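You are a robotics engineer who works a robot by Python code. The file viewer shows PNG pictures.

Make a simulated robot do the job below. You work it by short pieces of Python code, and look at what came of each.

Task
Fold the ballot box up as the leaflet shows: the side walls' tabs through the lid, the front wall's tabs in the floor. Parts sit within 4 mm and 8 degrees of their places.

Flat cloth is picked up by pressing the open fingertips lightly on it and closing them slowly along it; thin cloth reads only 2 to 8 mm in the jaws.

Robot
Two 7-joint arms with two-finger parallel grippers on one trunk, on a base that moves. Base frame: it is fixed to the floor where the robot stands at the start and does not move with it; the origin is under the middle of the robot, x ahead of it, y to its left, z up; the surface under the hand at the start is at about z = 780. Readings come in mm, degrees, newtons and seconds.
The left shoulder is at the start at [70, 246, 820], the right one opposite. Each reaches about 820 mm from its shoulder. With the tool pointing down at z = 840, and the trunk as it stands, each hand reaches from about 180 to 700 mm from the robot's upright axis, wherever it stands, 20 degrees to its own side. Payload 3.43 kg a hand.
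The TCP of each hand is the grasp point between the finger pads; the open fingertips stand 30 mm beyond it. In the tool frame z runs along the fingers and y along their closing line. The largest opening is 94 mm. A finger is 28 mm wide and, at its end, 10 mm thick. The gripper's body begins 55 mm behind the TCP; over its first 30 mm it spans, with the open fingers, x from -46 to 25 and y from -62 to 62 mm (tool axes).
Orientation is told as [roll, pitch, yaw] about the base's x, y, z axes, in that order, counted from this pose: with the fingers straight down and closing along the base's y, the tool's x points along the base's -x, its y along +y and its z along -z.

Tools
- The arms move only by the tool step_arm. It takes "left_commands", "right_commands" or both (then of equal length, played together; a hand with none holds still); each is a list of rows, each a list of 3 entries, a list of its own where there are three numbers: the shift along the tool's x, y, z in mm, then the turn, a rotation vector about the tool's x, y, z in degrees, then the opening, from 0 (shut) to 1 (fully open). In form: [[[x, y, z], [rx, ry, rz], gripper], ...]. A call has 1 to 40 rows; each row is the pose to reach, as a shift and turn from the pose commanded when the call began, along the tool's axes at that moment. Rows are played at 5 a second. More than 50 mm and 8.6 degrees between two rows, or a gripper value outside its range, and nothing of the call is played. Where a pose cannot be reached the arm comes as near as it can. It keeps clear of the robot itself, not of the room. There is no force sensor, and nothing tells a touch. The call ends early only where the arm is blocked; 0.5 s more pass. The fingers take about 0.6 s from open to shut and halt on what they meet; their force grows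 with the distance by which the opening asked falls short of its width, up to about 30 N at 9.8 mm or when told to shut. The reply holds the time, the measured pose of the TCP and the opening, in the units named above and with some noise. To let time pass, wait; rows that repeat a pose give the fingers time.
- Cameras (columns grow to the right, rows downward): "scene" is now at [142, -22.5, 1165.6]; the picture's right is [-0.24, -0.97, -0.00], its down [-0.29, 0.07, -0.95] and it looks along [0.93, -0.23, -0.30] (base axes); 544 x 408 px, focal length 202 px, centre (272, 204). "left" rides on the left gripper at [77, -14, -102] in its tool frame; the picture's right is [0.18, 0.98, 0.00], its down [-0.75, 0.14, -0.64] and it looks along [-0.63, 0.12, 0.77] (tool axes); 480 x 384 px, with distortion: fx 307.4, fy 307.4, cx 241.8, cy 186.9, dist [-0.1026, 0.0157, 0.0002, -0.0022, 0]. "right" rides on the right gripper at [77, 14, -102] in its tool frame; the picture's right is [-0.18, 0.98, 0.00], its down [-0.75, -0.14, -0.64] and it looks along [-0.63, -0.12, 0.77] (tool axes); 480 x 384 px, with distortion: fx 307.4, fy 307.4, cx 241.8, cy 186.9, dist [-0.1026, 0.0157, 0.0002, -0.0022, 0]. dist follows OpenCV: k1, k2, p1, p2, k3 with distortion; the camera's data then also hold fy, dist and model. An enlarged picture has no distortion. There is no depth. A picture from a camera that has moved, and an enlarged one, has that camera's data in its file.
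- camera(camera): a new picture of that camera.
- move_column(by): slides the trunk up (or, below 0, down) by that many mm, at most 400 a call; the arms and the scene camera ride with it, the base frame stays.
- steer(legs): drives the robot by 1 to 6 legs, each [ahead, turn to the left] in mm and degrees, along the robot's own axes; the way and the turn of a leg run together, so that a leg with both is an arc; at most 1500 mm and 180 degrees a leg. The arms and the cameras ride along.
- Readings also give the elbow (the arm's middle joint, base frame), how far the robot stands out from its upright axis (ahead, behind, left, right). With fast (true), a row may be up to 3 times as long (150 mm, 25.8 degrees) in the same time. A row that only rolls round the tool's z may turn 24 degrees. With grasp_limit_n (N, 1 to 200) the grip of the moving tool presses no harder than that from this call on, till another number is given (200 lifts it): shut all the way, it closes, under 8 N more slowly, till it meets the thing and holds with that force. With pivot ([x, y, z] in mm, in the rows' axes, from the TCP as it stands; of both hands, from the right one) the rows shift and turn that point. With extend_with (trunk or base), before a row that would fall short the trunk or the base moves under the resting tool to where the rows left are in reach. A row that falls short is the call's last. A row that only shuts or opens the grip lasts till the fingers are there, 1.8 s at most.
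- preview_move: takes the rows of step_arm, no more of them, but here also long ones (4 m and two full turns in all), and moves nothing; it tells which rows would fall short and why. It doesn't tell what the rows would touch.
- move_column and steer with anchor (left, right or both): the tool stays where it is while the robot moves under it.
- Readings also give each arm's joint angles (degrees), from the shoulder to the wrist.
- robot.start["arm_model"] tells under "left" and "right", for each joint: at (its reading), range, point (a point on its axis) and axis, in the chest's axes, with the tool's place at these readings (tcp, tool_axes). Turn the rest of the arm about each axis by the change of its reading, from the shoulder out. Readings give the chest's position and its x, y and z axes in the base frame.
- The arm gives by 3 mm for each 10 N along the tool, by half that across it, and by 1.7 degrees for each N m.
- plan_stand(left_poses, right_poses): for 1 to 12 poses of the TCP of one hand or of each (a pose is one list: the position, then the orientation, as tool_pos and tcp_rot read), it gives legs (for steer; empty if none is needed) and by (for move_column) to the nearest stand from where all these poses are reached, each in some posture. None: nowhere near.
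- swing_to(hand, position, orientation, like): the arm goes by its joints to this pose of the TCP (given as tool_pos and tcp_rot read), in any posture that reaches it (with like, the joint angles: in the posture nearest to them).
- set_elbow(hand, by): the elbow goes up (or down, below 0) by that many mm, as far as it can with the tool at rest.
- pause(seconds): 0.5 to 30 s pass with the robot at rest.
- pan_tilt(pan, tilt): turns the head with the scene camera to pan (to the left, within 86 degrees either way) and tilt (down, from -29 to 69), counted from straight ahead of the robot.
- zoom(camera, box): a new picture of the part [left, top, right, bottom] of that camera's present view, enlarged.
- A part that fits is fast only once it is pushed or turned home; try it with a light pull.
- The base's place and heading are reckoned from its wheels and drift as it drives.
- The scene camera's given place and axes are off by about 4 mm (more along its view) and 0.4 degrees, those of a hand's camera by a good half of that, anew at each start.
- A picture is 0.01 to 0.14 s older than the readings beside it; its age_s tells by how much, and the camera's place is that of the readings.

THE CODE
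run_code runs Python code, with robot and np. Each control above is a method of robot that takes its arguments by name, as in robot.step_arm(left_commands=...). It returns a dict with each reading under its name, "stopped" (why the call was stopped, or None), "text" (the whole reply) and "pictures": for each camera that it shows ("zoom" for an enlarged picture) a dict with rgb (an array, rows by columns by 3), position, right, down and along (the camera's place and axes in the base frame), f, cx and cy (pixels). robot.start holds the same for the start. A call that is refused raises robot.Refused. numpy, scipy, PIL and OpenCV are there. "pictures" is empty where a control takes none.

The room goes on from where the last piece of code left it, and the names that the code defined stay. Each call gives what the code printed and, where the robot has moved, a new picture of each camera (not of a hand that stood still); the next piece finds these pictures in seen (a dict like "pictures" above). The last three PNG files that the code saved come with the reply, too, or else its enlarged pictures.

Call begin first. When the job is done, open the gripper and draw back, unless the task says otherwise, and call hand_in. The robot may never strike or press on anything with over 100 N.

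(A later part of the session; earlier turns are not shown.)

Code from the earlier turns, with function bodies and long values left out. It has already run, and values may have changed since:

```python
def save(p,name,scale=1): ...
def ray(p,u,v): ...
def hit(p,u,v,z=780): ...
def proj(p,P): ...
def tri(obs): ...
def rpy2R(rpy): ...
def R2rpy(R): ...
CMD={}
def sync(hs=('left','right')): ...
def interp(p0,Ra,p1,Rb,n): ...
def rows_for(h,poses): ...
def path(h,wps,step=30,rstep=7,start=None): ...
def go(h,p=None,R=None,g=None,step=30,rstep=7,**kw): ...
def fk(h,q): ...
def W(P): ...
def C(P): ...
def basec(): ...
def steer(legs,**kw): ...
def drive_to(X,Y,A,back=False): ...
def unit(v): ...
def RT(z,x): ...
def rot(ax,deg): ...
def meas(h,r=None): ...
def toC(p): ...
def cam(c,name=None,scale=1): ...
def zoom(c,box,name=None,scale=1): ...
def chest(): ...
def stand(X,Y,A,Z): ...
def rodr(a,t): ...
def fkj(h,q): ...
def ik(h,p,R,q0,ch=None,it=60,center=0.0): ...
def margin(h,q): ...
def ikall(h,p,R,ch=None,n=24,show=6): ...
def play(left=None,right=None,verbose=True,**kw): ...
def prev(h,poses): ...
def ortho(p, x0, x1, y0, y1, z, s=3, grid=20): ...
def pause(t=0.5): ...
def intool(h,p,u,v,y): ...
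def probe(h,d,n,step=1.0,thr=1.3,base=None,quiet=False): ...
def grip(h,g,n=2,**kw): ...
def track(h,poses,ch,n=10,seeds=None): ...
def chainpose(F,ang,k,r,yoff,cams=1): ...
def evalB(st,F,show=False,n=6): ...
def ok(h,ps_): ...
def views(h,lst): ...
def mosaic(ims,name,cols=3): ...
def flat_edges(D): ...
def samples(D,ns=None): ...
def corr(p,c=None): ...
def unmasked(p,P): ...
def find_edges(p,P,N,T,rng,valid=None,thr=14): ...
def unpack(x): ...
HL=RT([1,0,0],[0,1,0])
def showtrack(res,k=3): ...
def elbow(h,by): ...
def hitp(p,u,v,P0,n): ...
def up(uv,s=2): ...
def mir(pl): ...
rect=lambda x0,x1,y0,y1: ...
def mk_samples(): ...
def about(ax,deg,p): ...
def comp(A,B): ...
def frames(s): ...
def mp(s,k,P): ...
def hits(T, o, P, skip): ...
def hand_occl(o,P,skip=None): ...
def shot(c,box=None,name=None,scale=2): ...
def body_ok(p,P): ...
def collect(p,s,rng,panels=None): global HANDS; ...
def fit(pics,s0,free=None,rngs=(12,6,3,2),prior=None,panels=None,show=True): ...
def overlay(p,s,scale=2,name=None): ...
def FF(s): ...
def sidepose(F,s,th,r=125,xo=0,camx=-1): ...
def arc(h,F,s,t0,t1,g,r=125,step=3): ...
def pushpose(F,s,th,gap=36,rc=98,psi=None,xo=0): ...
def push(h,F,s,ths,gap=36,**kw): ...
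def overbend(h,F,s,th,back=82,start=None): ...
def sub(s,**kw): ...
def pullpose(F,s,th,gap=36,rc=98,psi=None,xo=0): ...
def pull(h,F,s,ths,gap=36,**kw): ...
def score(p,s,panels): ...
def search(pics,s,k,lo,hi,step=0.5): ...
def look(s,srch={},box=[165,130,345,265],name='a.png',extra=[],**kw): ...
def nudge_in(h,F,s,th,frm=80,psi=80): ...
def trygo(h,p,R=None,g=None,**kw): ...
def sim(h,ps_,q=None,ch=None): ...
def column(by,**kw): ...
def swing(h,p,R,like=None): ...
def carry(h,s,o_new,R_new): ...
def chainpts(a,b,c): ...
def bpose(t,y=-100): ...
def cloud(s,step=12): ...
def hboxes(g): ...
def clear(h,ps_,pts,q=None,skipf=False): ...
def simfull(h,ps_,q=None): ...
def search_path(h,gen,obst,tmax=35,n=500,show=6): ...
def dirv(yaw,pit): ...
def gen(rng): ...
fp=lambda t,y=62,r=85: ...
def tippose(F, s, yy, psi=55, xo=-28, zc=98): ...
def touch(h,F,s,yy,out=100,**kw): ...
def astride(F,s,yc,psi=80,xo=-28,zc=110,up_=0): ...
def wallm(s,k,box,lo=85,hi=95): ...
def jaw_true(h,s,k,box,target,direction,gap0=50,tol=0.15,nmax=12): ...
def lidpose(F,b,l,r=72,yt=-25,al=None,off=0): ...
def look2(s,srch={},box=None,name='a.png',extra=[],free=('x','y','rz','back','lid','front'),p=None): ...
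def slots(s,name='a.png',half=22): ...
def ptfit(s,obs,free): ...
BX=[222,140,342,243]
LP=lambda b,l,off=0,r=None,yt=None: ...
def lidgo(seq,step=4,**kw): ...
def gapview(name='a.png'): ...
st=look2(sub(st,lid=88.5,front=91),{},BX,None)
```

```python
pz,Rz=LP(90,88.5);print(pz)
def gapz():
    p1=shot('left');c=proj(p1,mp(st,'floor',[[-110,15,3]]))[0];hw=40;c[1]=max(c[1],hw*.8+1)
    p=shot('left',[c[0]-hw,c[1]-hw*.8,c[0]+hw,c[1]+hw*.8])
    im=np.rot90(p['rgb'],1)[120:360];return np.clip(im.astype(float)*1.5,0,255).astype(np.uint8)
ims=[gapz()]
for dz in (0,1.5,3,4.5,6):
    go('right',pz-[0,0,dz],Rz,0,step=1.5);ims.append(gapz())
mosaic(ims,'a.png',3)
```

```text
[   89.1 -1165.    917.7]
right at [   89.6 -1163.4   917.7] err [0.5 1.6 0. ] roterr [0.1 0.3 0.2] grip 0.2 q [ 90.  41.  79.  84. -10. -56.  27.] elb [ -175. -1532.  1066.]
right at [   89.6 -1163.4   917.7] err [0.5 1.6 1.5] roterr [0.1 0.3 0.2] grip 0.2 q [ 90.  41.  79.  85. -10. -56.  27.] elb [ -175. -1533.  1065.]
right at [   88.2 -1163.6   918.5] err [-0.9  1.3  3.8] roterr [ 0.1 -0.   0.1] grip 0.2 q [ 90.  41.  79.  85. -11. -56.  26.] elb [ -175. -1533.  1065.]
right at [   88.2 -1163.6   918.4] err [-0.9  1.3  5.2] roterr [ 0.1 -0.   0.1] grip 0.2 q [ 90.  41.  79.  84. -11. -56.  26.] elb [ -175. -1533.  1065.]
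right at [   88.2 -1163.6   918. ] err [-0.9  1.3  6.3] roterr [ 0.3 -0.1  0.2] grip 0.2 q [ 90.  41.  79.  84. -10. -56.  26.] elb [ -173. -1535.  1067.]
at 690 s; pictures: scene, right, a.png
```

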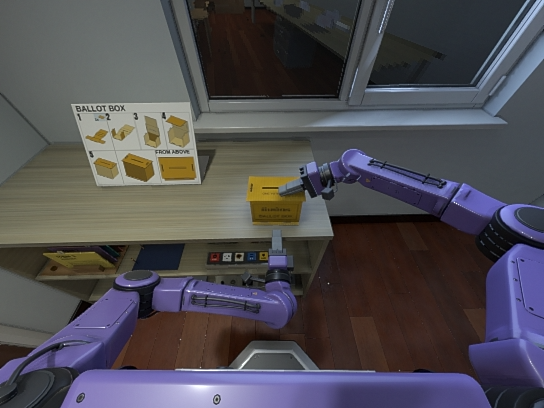

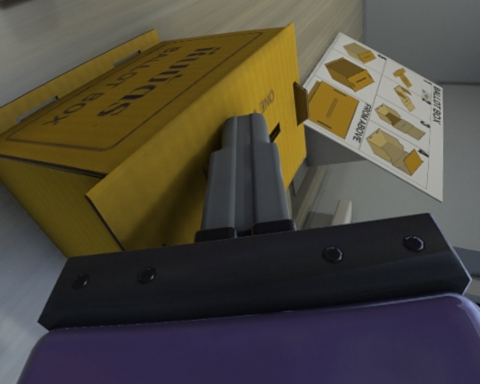

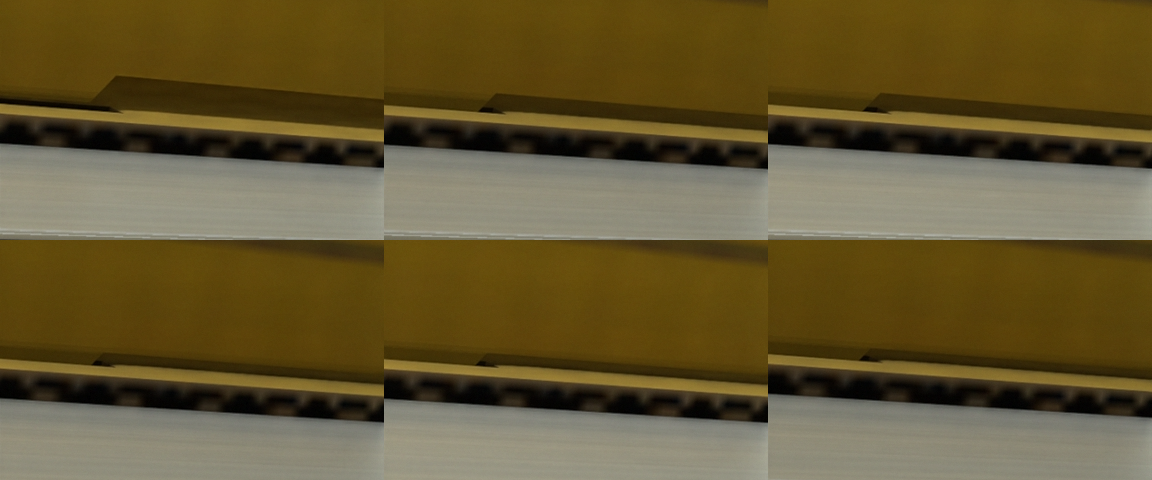

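```python
pause(1.0)
ims=[gapz()]
for dz in (2,-1,-3,-6):
    go('right',pz-[0,0,dz],Rz,0,step=1.5);ims.append(gapz())
for t in (2,5,10,15):
    pause(t);ims.append(gapz())
mosaic(ims,'a.png',3)
```

```text
right at [   88.3 -1163.7   917.7] err [-0.8  1.3  2. ] roterr [-0.   0.   0.2] grip 0.2 q [ 90.  41.  79.  85. -11. -55.  26.] elb [ -173. -1534.  1064.]
right at [   88.1 -1162.8   918.3] err [-1.   2.2 -0.4] roterr [-0.4  0.1  0. ] grip 0.2 q [ 91.  41.  78.  85. -11. -55.  27.] elb [ -177. -1530.  1067.]
right at [   87.3 -1163.1   920.1] err [-1.8  1.9 -0.6] roterr [-0.4  0.2  0. ] grip 0.2 q [ 91.  41.  78.  85. -11. -55.  27.] elb [ -174. -1534.  1071.]
right at [   87.4 -1162.9   924.1] err [-1.7  2.1  0.4] roterr [-0.4  0.1  0.1] grip 0.2 q [ 91.  42.  78.  85. -11. -55.  28.] elb [ -176. -1533.  1071.]
at 727 s; pictures: scene, right, a.png
```

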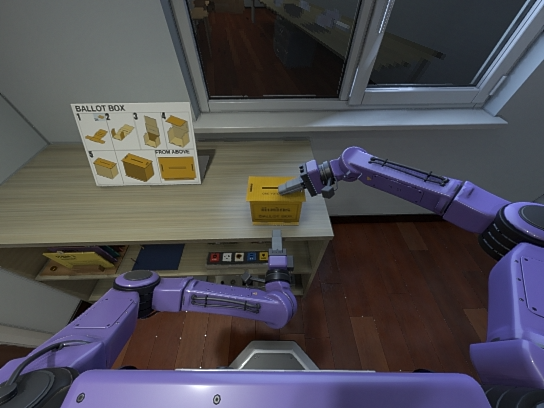

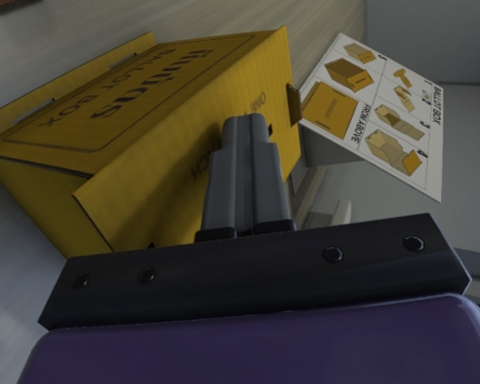

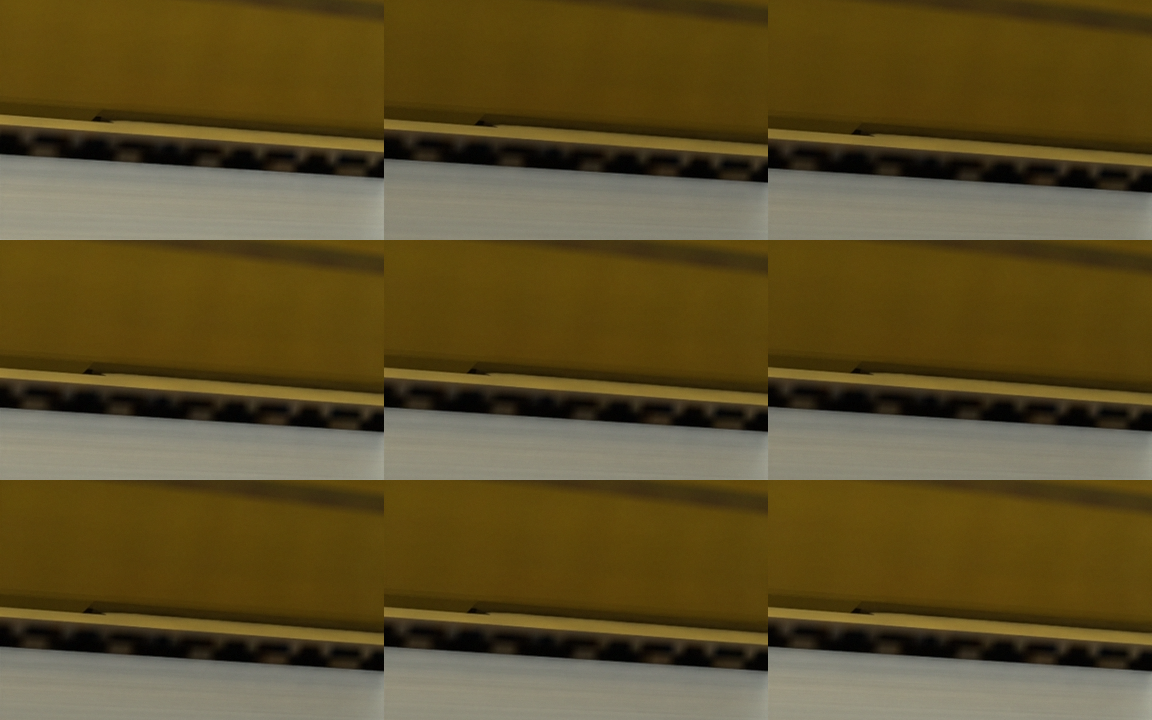

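```python
trygo('right',pz+[0,-10,35],Rz,0,step=8)
trygo('right',pz+[0,-110,45],Rz,0,step=20)
pl=shot('left');pr=shot('right')
st=look2(sub(st,back=90,lid=90,front=90),{},BX,'a.png',extra=[pl,pr],free=('x','y','rz','L','R','back','lid','front'));print(st)
p=shot('scene',[240,168,320,228],'b.png',2)
```

```text
right at [   87.5 -1173.1   952.2] err [-1.6  1.9 -0.5] roterr [-0.4  0.1  0.1] grip 0.2 q [ 95.  43.  78.  86.  -9. -58.  30.] elb [ -181. -1538.  1084.]
right at [   87.  -1274.2   964.4] err [-2.1  0.8  1.7] roterr [-0.4  0.1  0.1] grip 0.2 q [ 95.  54.  79.  84.  -4. -72.  30.] elb [ -217. -1580.  1084.]
{'x': 167.65, 'y': -1127.77, 'z': 781.2, 'rx': 0.1, 'ry': 0.0, 'rz': -0.83, 'L': 87.93, 'R': 87.61, 'back': 89.12, 'lid': 90.86, 'front': 90.26} 
   [('s', 'floor', 34, 0.2), ('s', 'L', 13, 0.8), ('s', 'R', 13, 0.9), ('s', 'lid', 40, 0.1), ('s', 'front', 20, 0.2), ('l', 'front', 8, 0.2), ('r', 'floor', 9, 1.7), ('r', 'L', 2, 0.9), ('r', 'R', 9, 0.6), ('r', 'back', 8, 0.3), ('r', 'lid', 15, 0.5), ('r', 'front', 20, 0.1)]
[  167.6 -1127.8   781.2     0.1     0.     -0.8    87.9    87.6    89.1    90.9    90.3]
at 730 s; pictures: scene, right, a.png, b.png
```

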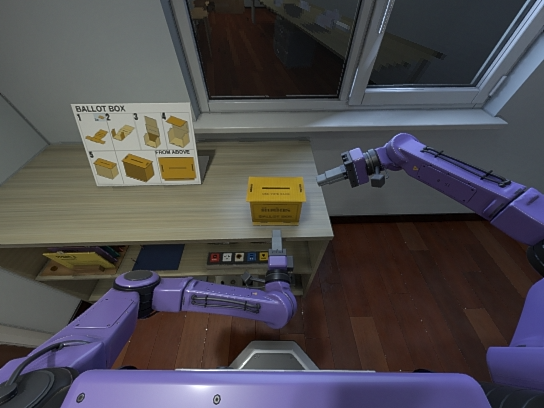

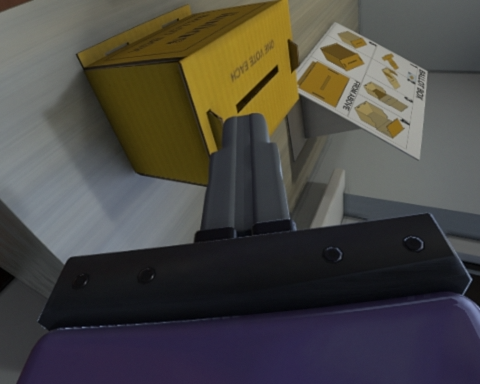

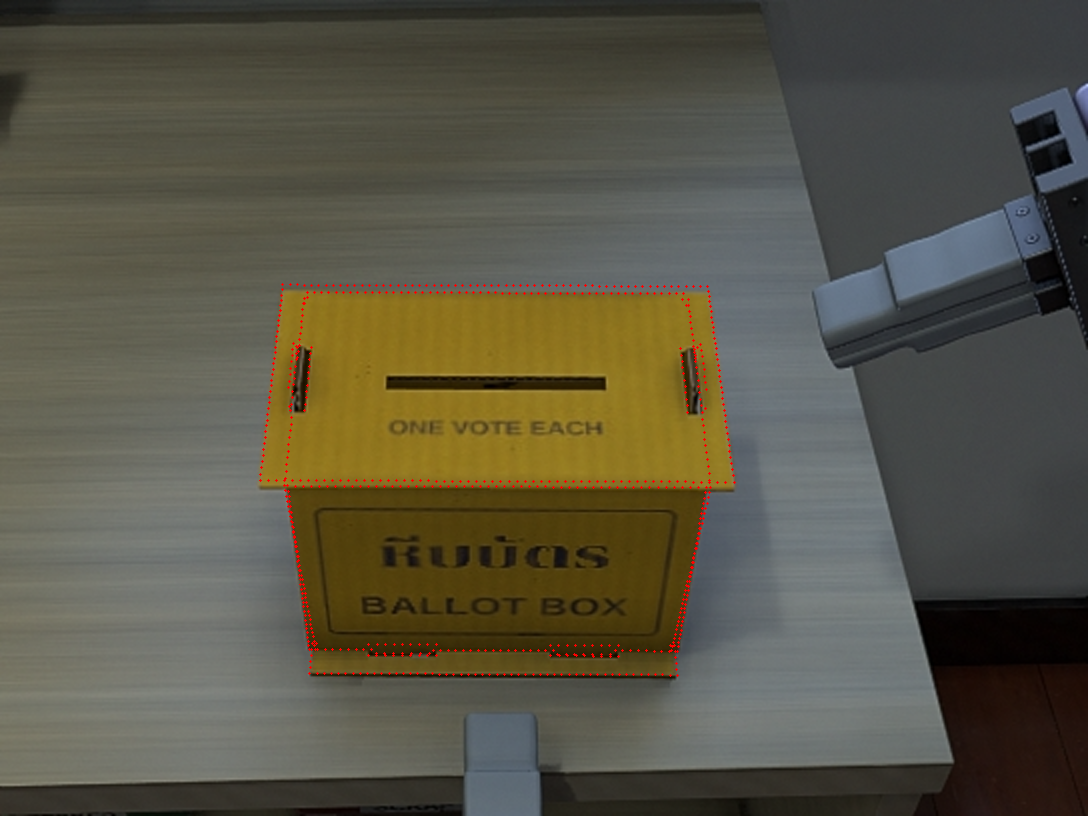

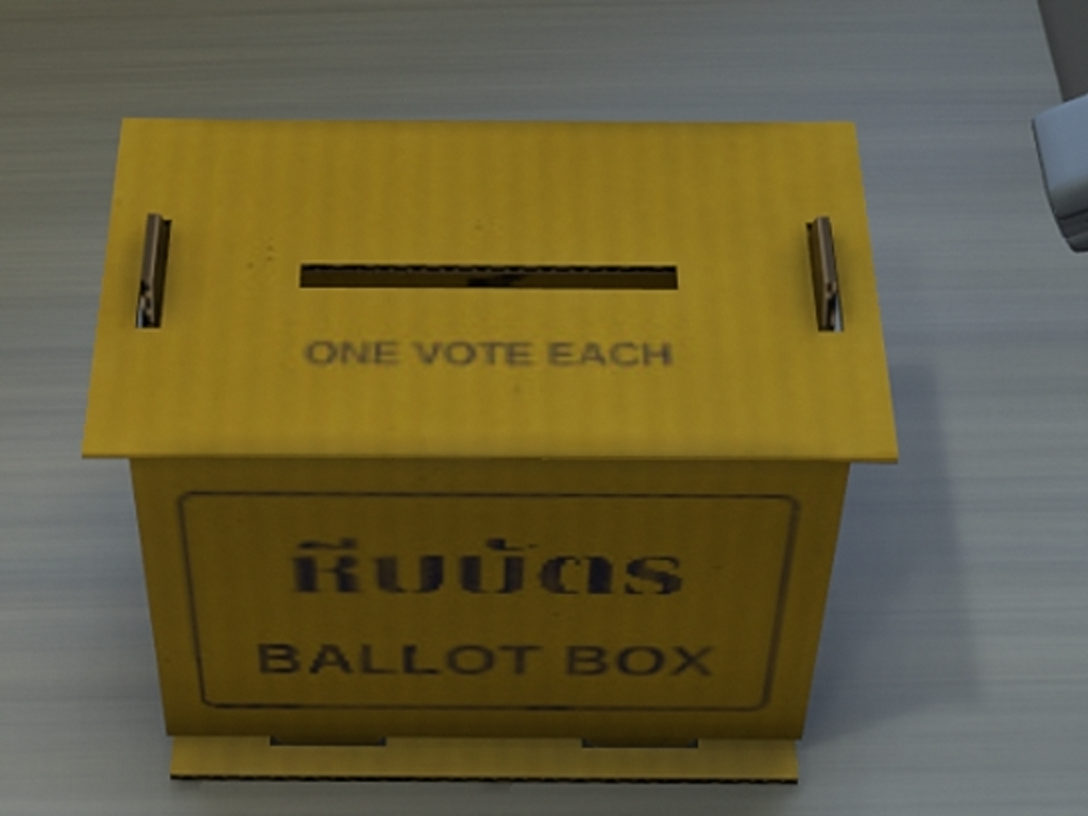

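```python
st=look2(sub(st,x=166,L=90,R=90,back=90,lid=90,front=90),{},BX,None);print(st)
o,Rf=FF(st)
Rh=Rf@RT([0,1,0],[-1,0,0])
pin=o+Rf@np.array([-80,-84.5-30,0]);pin[2]=873
pout=pin+[0,-40,0]
ps=path('right',[(pz+[0,-125,10],Rz,0),(pout,Rh,0)],20,6)
print(pin,clear('right',ps,cloud(st)));prev('right',ps+[(pin,Rh,0)])
play(right=ps)
trygo('right',pin+[0,-12,0],Rh,0,step=8)
p=shot('scene',[250,160,350,235],'a.png',2)
```

```text
{'x': 167.32, 'y': -1127.8, 'z': 781.2, 'rx': 0.1, 'ry': 0.0, 'rz': -0.88, 'L': 90.0, 'R': 90.0, 'back': 90.77, 'lid': 89.3, 'front': 92.16} 
   [('s', 'floor', 42, 0.2), ('s', 'L', 1, 1.1), ('s', 'R', 2, 1.1), ('s', 'lid', 58, 0.1), ('s', 'front', 38, 0.2)]
[  167.3 -1127.8   781.2     0.1     0.     -0.9    90.     90.     90.8    89.3    92.2]
[   85.6 -1241.1   873. ] ('obj', (33, 6, 1), 'counter', (36, 6, 2))
every row is in reach
right at [   85.4 -1279.9   873.5] err [-0.1  1.2  0.5] roterr [-0.2  0.  -0. ] grip 0.2 q [ 67.  50.  91.  72.  22. -80.   1.] elb [ -218. -1564.   993.]
right at [   84.8 -1252.1   873.9] err [-0.8  0.9  0.9] roterr [-0.2  0.  -0. ] grip 0.2 q [ 68.  48.  90.  74.  21. -75.  -1.] elb [ -210. -1557.   994.]
at 733 s; pictures: scene, right, z.png, a.png
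```

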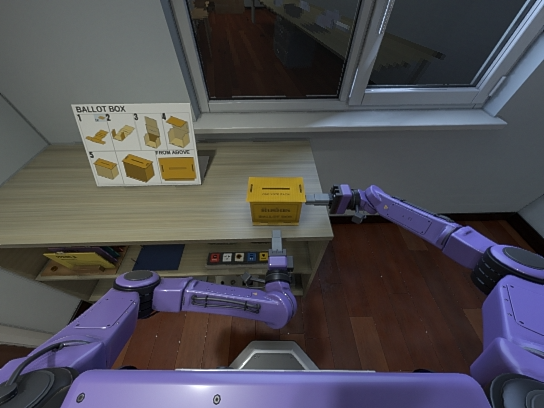

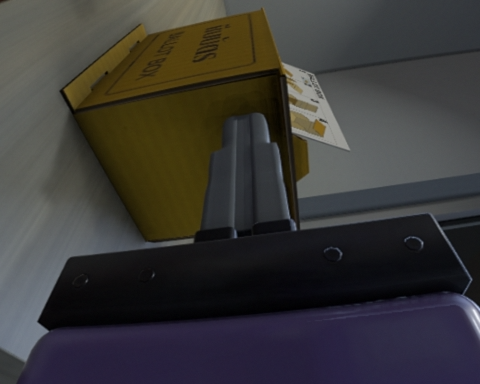

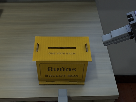

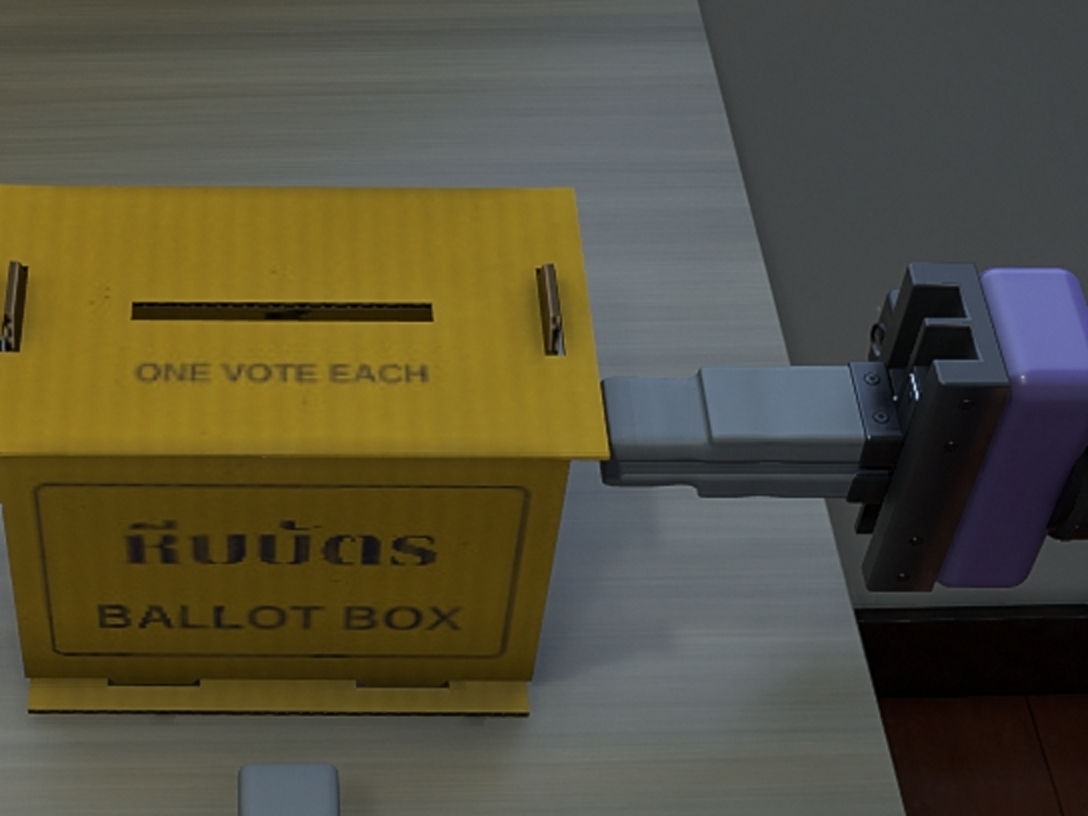

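```python
def gapr():
    p1=shot('left');c=proj(p1,mp(st,'floor',[[-110,-55,5]]))[0];hw=36
    p=shot('left',[c[0]-hw,c[1]-hw*.8,c[0]+hw,c[1]+hw*.8])
    im=np.rot90(p['rgb'],1)[90:390];return np.clip(im.astype(float)*1.5,0,255).astype(np.uint8)
go('right',pin+[0,-1.5,0],Rh,0,step=3)
ims=[gapr()]
for z in (878,880,882,884,886):
    go('right',[pin[0],pin[1]-1.5,z],Rh,0,step=1.5);ims.append(gapr())
mosaic(ims,'a.png',3)
p=shot('scene',[240,160,340,235],'b.png',2)
```

```text
right at [   83.2 -1241.4   873.4] err [-2.4  1.2  0.4] roterr [-0.2  0.  -0. ] grip 0.2 q [ 68.  47.  90.  75.  20. -74.  -2.] elb [ -206. -1553.   994.]
right at [   83.5 -1239.9   879.6] err [-2.   2.7  1.6] roterr [-0.2  0.  -0.1] grip 0.2 q [ 68.  48.  90.  76.  20. -73.  -1.] elb [ -207. -1558.   997.]
right at [   83.6 -1240.9   880.4] err [-2.   1.7  0.4] roterr [-0.2  0.  -0.1] grip 0.2 q [ 68.  48.  90.  76.  20. -73.  -1.] elb [ -207. -1558.   997.]
right at [   83.3 -1241.    882.4] err [-2.2  1.5  0.4] roterr [-0.2  0.  -0.1] grip 0.2 q [ 69.  48.  90.  76.  20. -73.  -1.] elb [ -207. -1558.   997.]
right at [   83.4 -1240.2   883.1] err [-2.2  2.3 -0.9] roterr [-0.2  0.  -0.1] grip 0.2 q [ 69.  48.  90.  76.  20. -73.  -1.] elb [ -210. -1558.   999.]
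right at [   83.  -1240.3   885.6] err [-2.6  2.2 -0.4] roterr [-0.2  0.  -0.1] grip 0.2 q [ 69.  48.  90.  76.  20. -73.  -1.] elb [ -209. -1559.   999.]
at 738 s; pictures: scene, right, a.png, b.png
```

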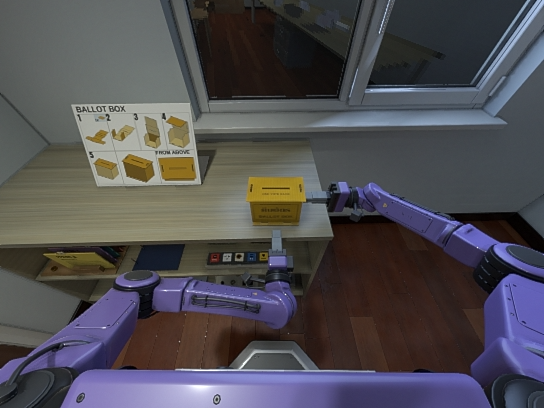

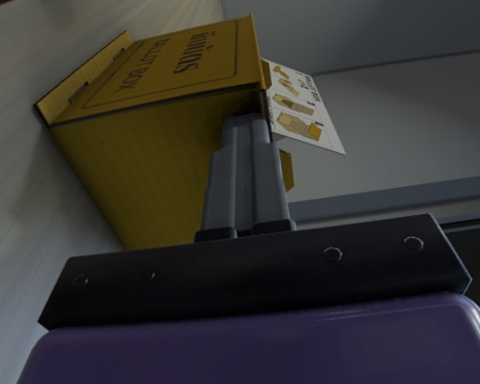

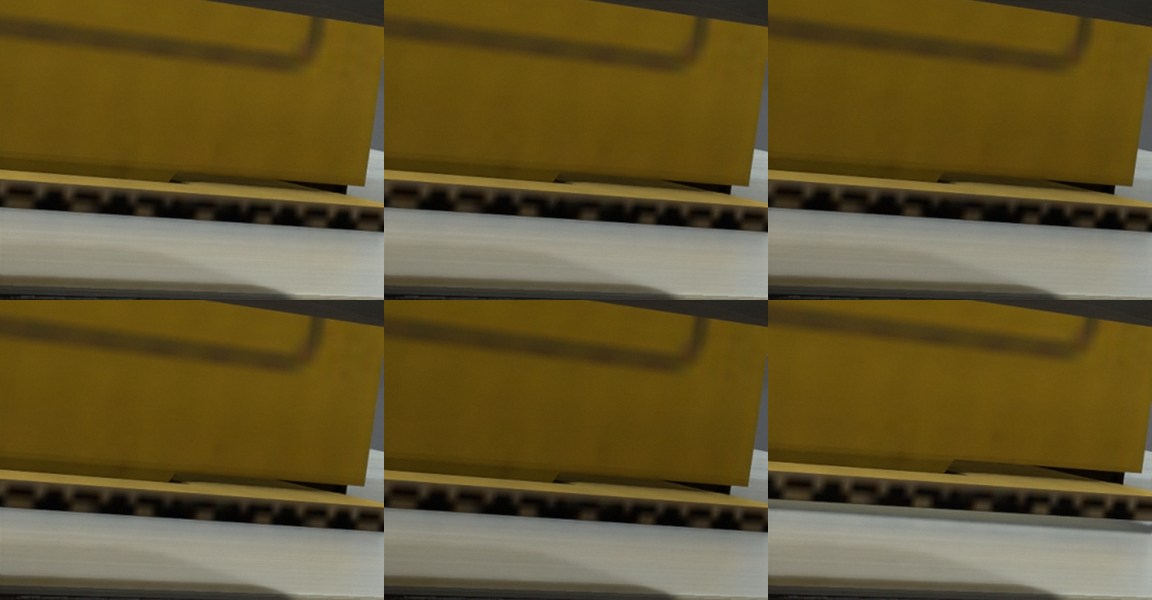

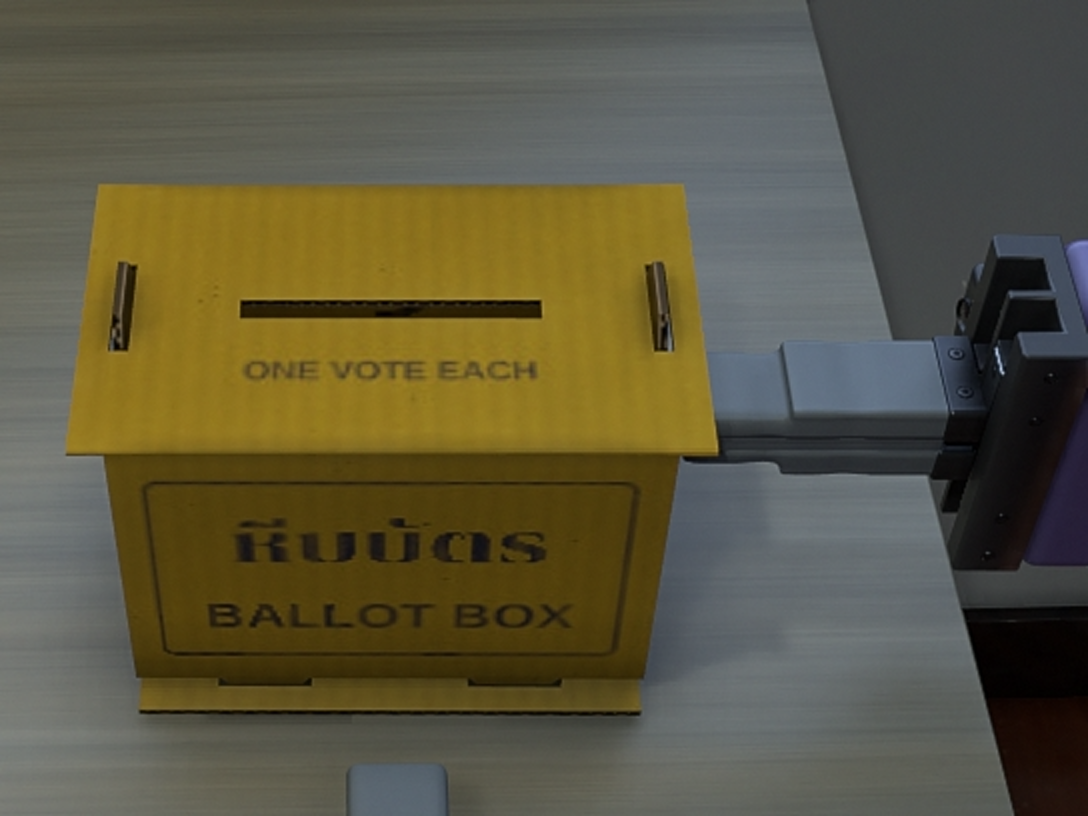

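```python
ims=[gapr()]
go('right',[pin[0],pin[1]-1.5,888],Rh,0,step=1.5);ims.append(gapr())
pause(3);ims.append(gapr())
go('right',[pin[0],pin[1]-2.5,882],Rh,0,step=1.5);ims.append(gapr())
go('right',[pin[0],pin[1]-3,875],Rh,0,step=2);ims.append(gapr())
go('right',[pin[0],pin[1]-40,875],Rh,0,step=8);ims.append(gapr())
mosaic(ims,'a.png',3)
mosaic([gapz()],'c.png',1)
p=shot('scene',[240,160,340,235],'b.png',2)
```

```text
right at [   84.  -1240.3   888.9] err [-1.6  2.3  0.9] roterr [-0.2  0.  -0. ] grip 0.2 q [ 69.  48.  90.  76.  20. -73.  -0.] elb [ -211. -1558.   998.]
right at [   83.  -1242.2   883.5] err [-2.6  1.4  1.5] roterr [-0.2  0.  -0.1] grip 0.2 q [ 69.  48.  90.  76.  20. -73.  -1.] elb [ -208. -1557.   997.]
right at [   83.2 -1242.9   876.2] err [-2.4  1.2  1.2] roterr [-0.2  0.  -0. ] grip 0.2 q [ 68.  48.  90.  75.  21. -74.  -2.] elb [ -207. -1556.   994.]
right at [   84.8 -1279.4   876. ] err [-0.7  1.7  1. ] roterr [-0.2  0.  -0.1] grip 0.2 q [ 68.  50.  89.  72.  23. -80.   0.] elb [ -217. -1566.   995.]
at 746 s; pictures: scene, right, a.png, c.png, b.png
```

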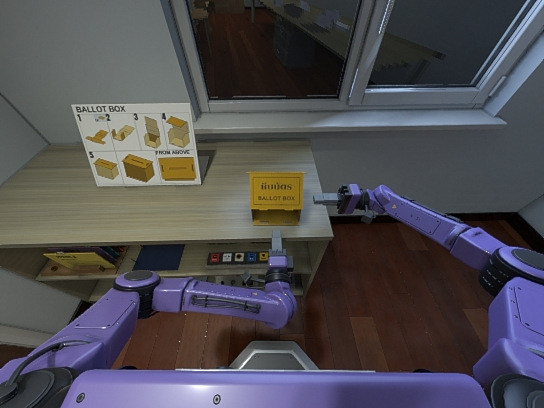

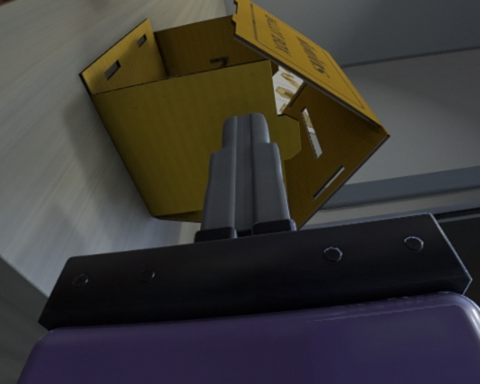

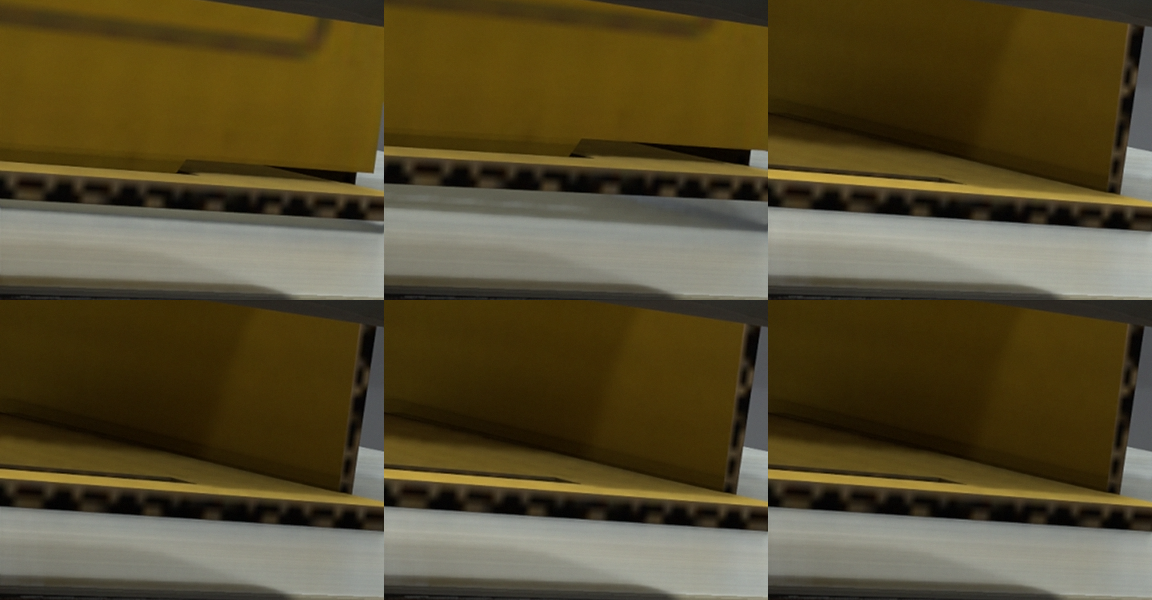

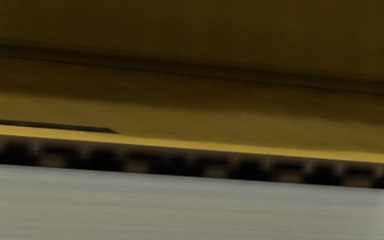

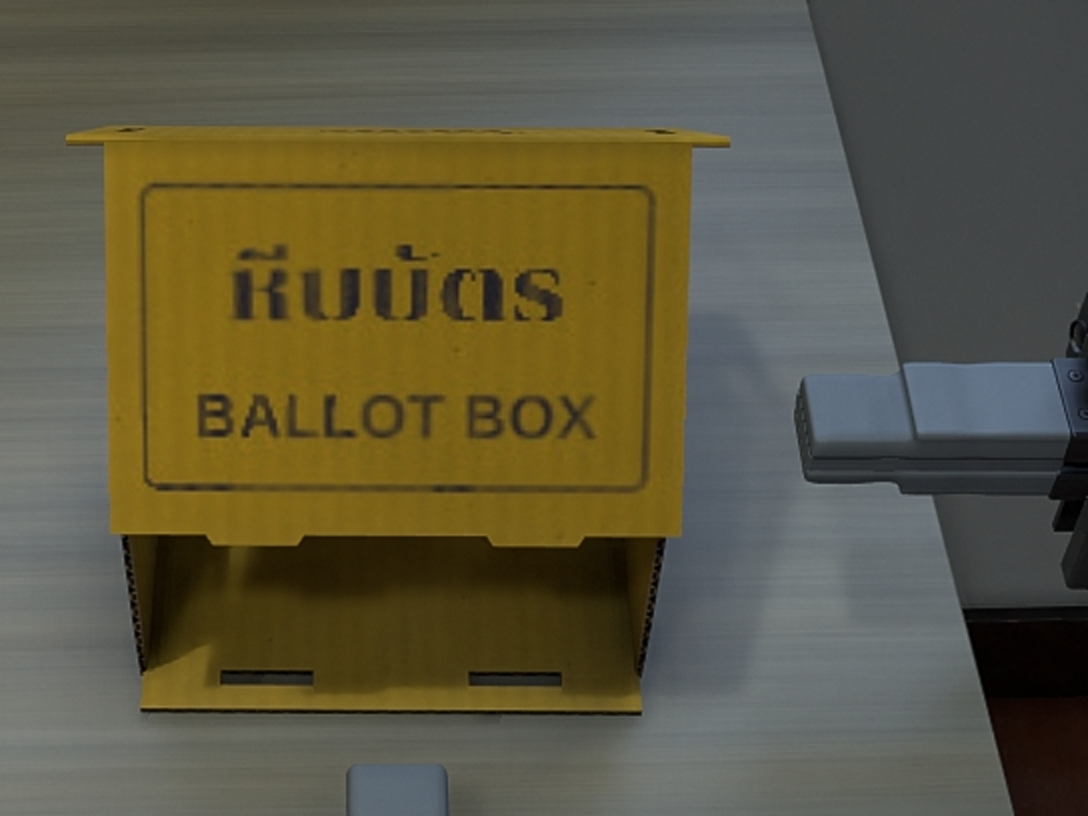

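```python
st=look2(sub(st,x=166,back=73,lid=68,front=89),{'lid':(60,75),'back':(66,80),'front':(80,98)},BX,'a.png',free=('x','y','rz','L','R','back','lid','front'));print(st)
F=FF(st);ang=tuple(st[8:11])
for r in (65,75,85):
    pp,Rp=chainpose(F,ang,1,r,-104,1)
    print(r,pp.round(1),clear('right',[(pp,Rp,20/94)],np.concatenate([mp(st,'R',[[x,-y,0] for x in np.linspace(-71,-37,8) for y in (196,202)]),mp(st,'R',[[x,-189,0] for x in np.linspace(-107,-2,20)])])))
pp,Rp=chainpose(F,ang,1,75,-104,1)
ps=path('right',[(CMD['right'][0]+[0,-10,40],None,20/94),(pp+[0,-45,0],Rp,20/94)],20,6)
print(clear('right',ps,cloud(st)));prev('right',ps+[(pp,Rp,20/94)])
def underpose(F,ang,f,yoff=-5):
    o,R=F;P,U=chainpts(ang[0],ang[1],f);u=U[2];nin=np.array([-u[2],0,u[0]])
    e=P[3]+1.5*nin
    tip=np.array([e[0]+12,yoff,e[2]-10.4])
    if u[2]>0:
        c=P[2]+97*u+1.5*nin;tip=np.array([c[0]+2,yoff,c[2]-10])
    return o+R@(tip-[30,0,0]),HL
for f in (89,80,70,60,50,40,30,20): print(f,underpose(F,ang,f)[0].round(1))
prev('left',[(underpose(F,ang,89)[0]-[0,0,8],HL,0)]+[(*underpose(F,ang,f),0) for f in (89,80,70,60,50,40,30,20)])
```

```text
{'x': 167.74, 'y': -1128.87, 'z': 781.2, 'rx': 0.1, 'ry': 0.0, 'rz': -0.88, 'L': 89.98, 'R': 89.98, 'back': 72.82, 'lid': 67.4, 'front': 88.3} 
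   [('s', 'floor', 50, 0.2), ('s', 'L', 13, 0.3), ('s', 'R', 13, 0.6), ('s', 'front', 42, 0.1)]
[  167.7 -1128.9   781.2     0.1     0.     -0.9    90.     90.     72.8    67.4    88.3]
65 [  149.2 -1232.9   929.5] ('obj', (5, 0, 0), 'counter', (71, 0, 2))
75 [  141.5 -1232.7   935.9] ('obj', (5, 0, 0), 'counter', (78, 0, 2))
85 [  133.9 -1232.6   942.3] ('obj', (8, 0, 0), 'counter', (84, 0, 2))
('obj', (30, 9, 1), 'counter', (51, 0, 2))
every row is in reach
89 [   27.9 -1131.9   863. ]
80 [   15.6 -1131.7   875.2]
70 [    4.3 -1131.5   890.7]
60 [   -4.1 -1131.4   908. ]
50 [   -9.4 -1131.4   926.5]
40 [  -11.4 -1131.4   945.6]
30 [   -7.  -1131.5   962.9]
20 [   -3.  -1131.6   979.3]
every row is in reach
at 746 s; pictures: scene, a.png
```

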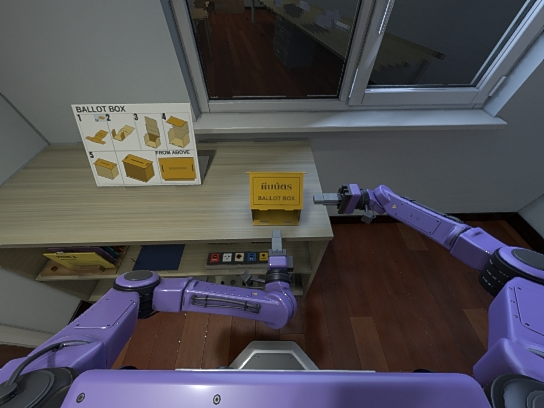

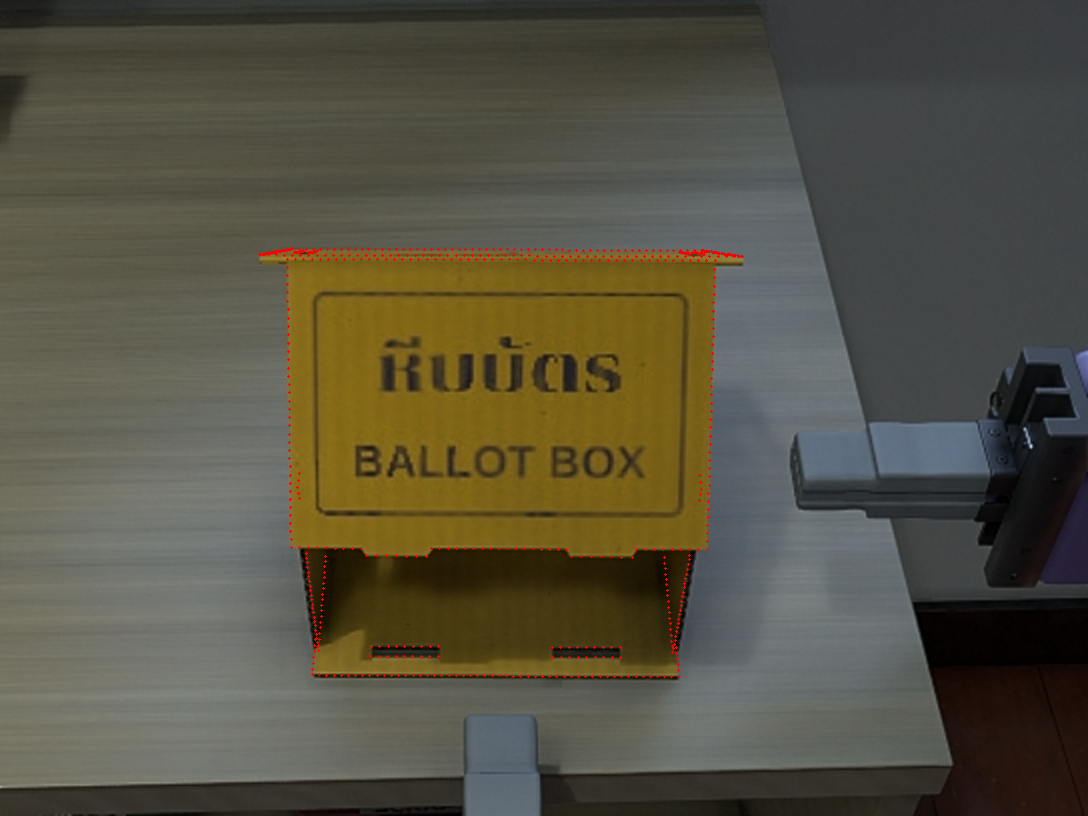

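```python
pp,Rp=chainpose(F,ang,1,80,-103,1)
ps=path('right',[(CMD['right'][0]+[0,-10,40],None,20/94),(pp+[0,-45,0],Rp,20/94)],20,6)
play(right=ps)
go('right',pp,Rp,20/94,step=8)
p=shot('scene',[250,145,350,220],'a.png',2)
```

```text
right at [  135.5 -1274.6   938.9] err [-2.2  2.1 -0.2] roterr [-0.3  0.1  0.2] grip 20.1 q [ 80.  43.  83.  62.  30. -85.  48.] elb [ -180. -1537.  1031.]
right at [  135.2 -1229.4   939.7] err [-2.5  2.3  0.6] roterr [-0.3  0.   0.1] grip 20.1 q [ 80.  40.  84.  64.  27. -78.  46.] elb [ -172. -1526.  1028.]
at 751 s; pictures: scene, right, a.png
```

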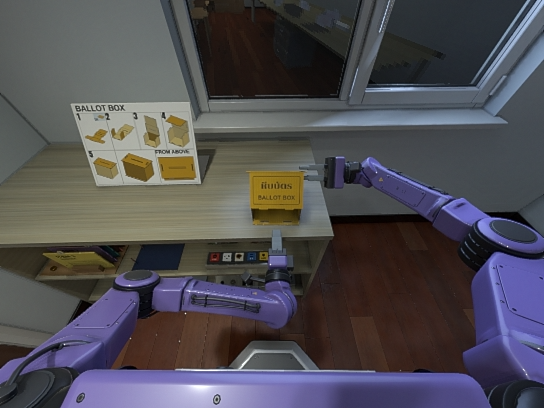

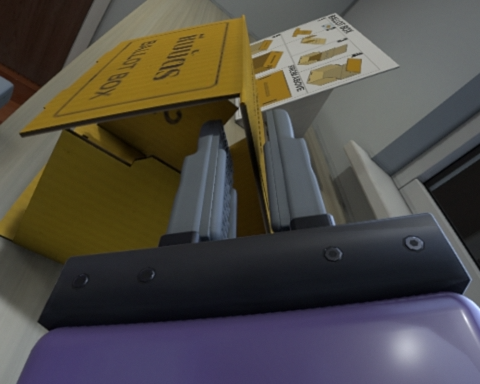

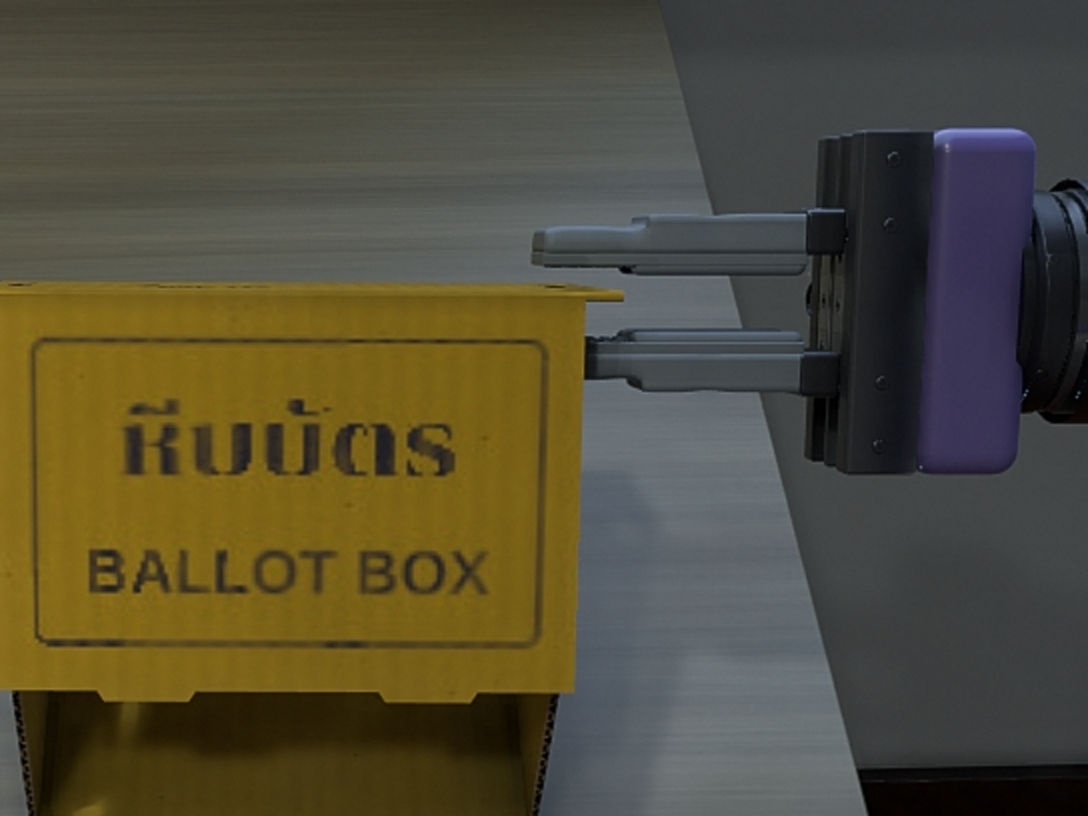

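```python
a=np.radians(st[8]+st[9]);nl=np.array([np.sin(a),0,-np.cos(a)])
pp2=pp+2.5*nl+[0,-4.5,0]
go('right',pp2,Rp,20/94,step=3)
play(right=[(pp2,Rp,g/94) for g in (14,9,5,0,0,0)])
st=look2(st,{},BX,'a.png');print(st)
F=FF(st);ang=tuple(st[8:11])
u0=underpose(F,ang,st[10])[0]
trygo('left',[-10,u0[1],u0[2]-10],HL,0,step=15)
trygo('left',u0-[0,0,7],HL,0,step=8)
p=shot('left',None,'l.png',1.5)
```

```text
right at [  138.2 -1233.7   941.9] err [-1.1  2.5  0.9] roterr [-0.2  0.2  0. ] grip 20.1 q [ 80.  40.  84.  64.  27. -78.  46.] elb [ -174. -1526.  1026.]
right at [  138.3 -1234.1   941.4] err [-1.   2.1  0.4] roterr [-0.3  0.   0.1] grip 2.4 q [ 80.  40.  84.  64.  27. -79.  46.] elb [ -174. -1526.  1026.]
{'x': 167.53, 'y': -1129.15, 'z': 781.2, 'rx': 0.1, 'ry': 0.0, 'rz': -0.88, 'L': 89.98, 'R': 89.98, 'back': 73.14, 'lid': 66.78, 'front': 89.33} 
   [('s', 'floor', 50, 0.2), ('s', 'L', 13, 0.5), ('s', 'R', 13, 0.5), ('s', 'front', 42, 0.1)]
[  167.5 -1129.1   781.2     0.1     0.     -0.9    90.     90.     73.1    66.8    89.3]
left at [  -10.  -1132.8   852.9] err [-0.  -0.7 -0.7] roterr [ 0.1 -0.3 -0. ] grip 0.2 q [ 49.  20.  85. 112. -83. 118. 142.] elb [-185. -798.  885.]
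left at [   28.  -1133.3   855.6] err [ 0.5 -1.2 -1. ] roterr [ 0.1 -0.3 -0. ] grip 0.2 q [ 52.  20.  87. 108. -76. 111. 147.] elb [-177. -801.  896.]
at 757 s; pictures: scene, right, left, a.png, l.png
```

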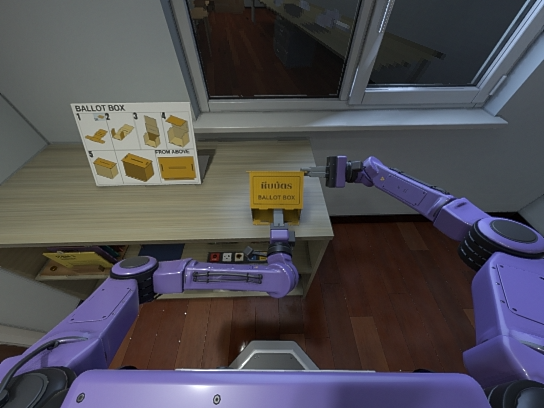

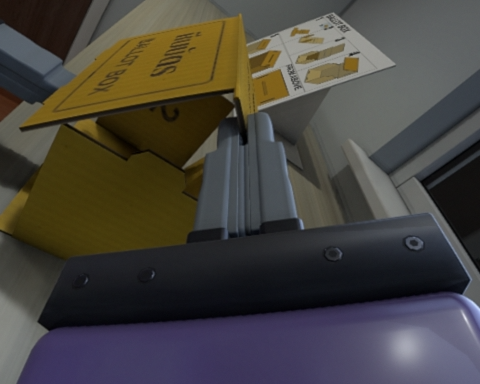

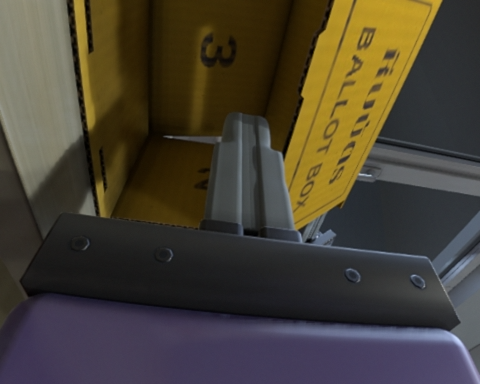

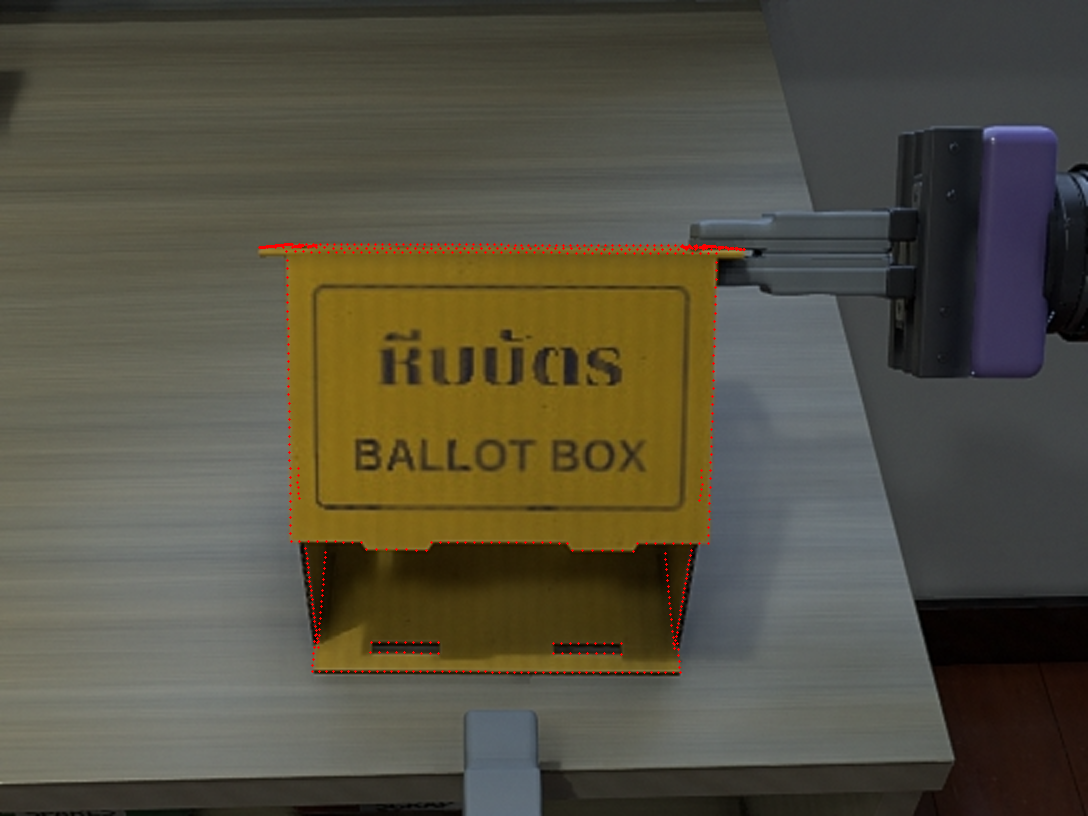

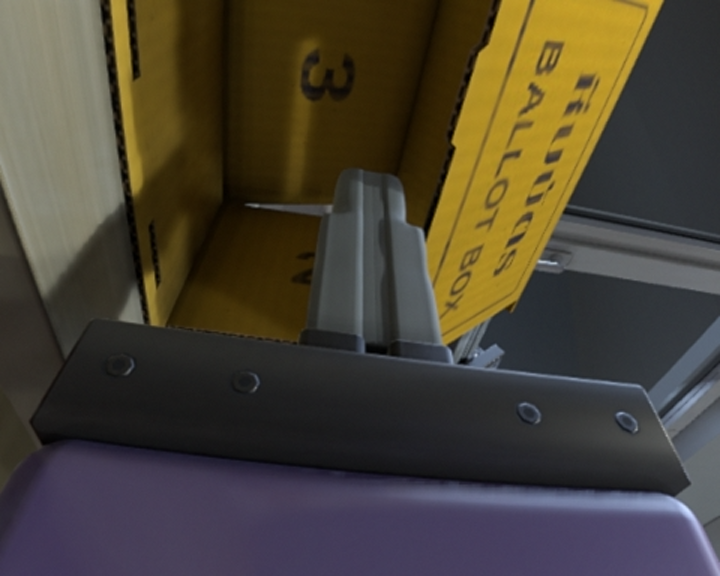

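```python
BX2=[222,125,342,243]
def lift(f0,f1):
    fs=np.linspace(f0,f1,max(2,int(abs(f1-f0)/3.5)+1))
    ps=[(*underpose(F,ang,f),0) for f in fs]
    ps=path('left',[ps[0]],8)+ps[1:]
    play(left=ps)
def mfront(lo,hi,name=None):
    global st
    st=look2(st,{'front':(lo,hi)},BX2,name,free=('x','y','rz','back','lid','front'));return st[10]
lift(89,55);print('held',mfront(45,70,'a.png'))
lift(55,89);print('rest',mfront(60,95,'b.png'))
```

```text
left at [   -7.4 -1132.2   916.8] err [ 0.4 -0.5 -1.5] roterr [ 0.1 -0.2 -0. ] grip 0.2 q [ 53.  21.  90. 120. -79. 121. 132.] elb [-173. -797.  898.]
{'x': 165.77, 'y': -1128.95, 'z': 781.2, 'rx': 0.1, 'ry': 0.0, 'rz': -1.21, 'L': 89.98, 'R': 89.98, 'back': 72.67, 'lid': 66.36, 'front': 58.52} 
   [('s', 'floor', 17, 0.2), ('s', 'L', 16, 0.6), ('s', 'R', 8, 0.1), ('s', 'front', 57, 0.1)]
held 58.5165526562651
left at [   27.8 -1132.9   864. ] err [ 0.8 -0.7 -0. ] roterr [ 0.1 -0.3 -0. ] grip 0.2 q [ 52.  20.  87. 109. -75. 112. 146.] elb [-174. -800.  897.]
{'x': 165.56, 'y': -1129.12, 'z': 781.2, 'rx': 0.1, 'ry': 0.0, 'rz': -1.13, 'L': 89.98, 'R': 89.98, 'back': 72.45, 'lid': 66.85, 'front': 76.69} 
   [('s', 'floor', 19, 0.2), ('s', 'L', 13, 0.2), ('s', 'R', 13, 0.9), ('s', 'front', 42, 0.1)]
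rest 76.68556286230448
at 762 s; pictures: scene, left, a.png, b.png
```

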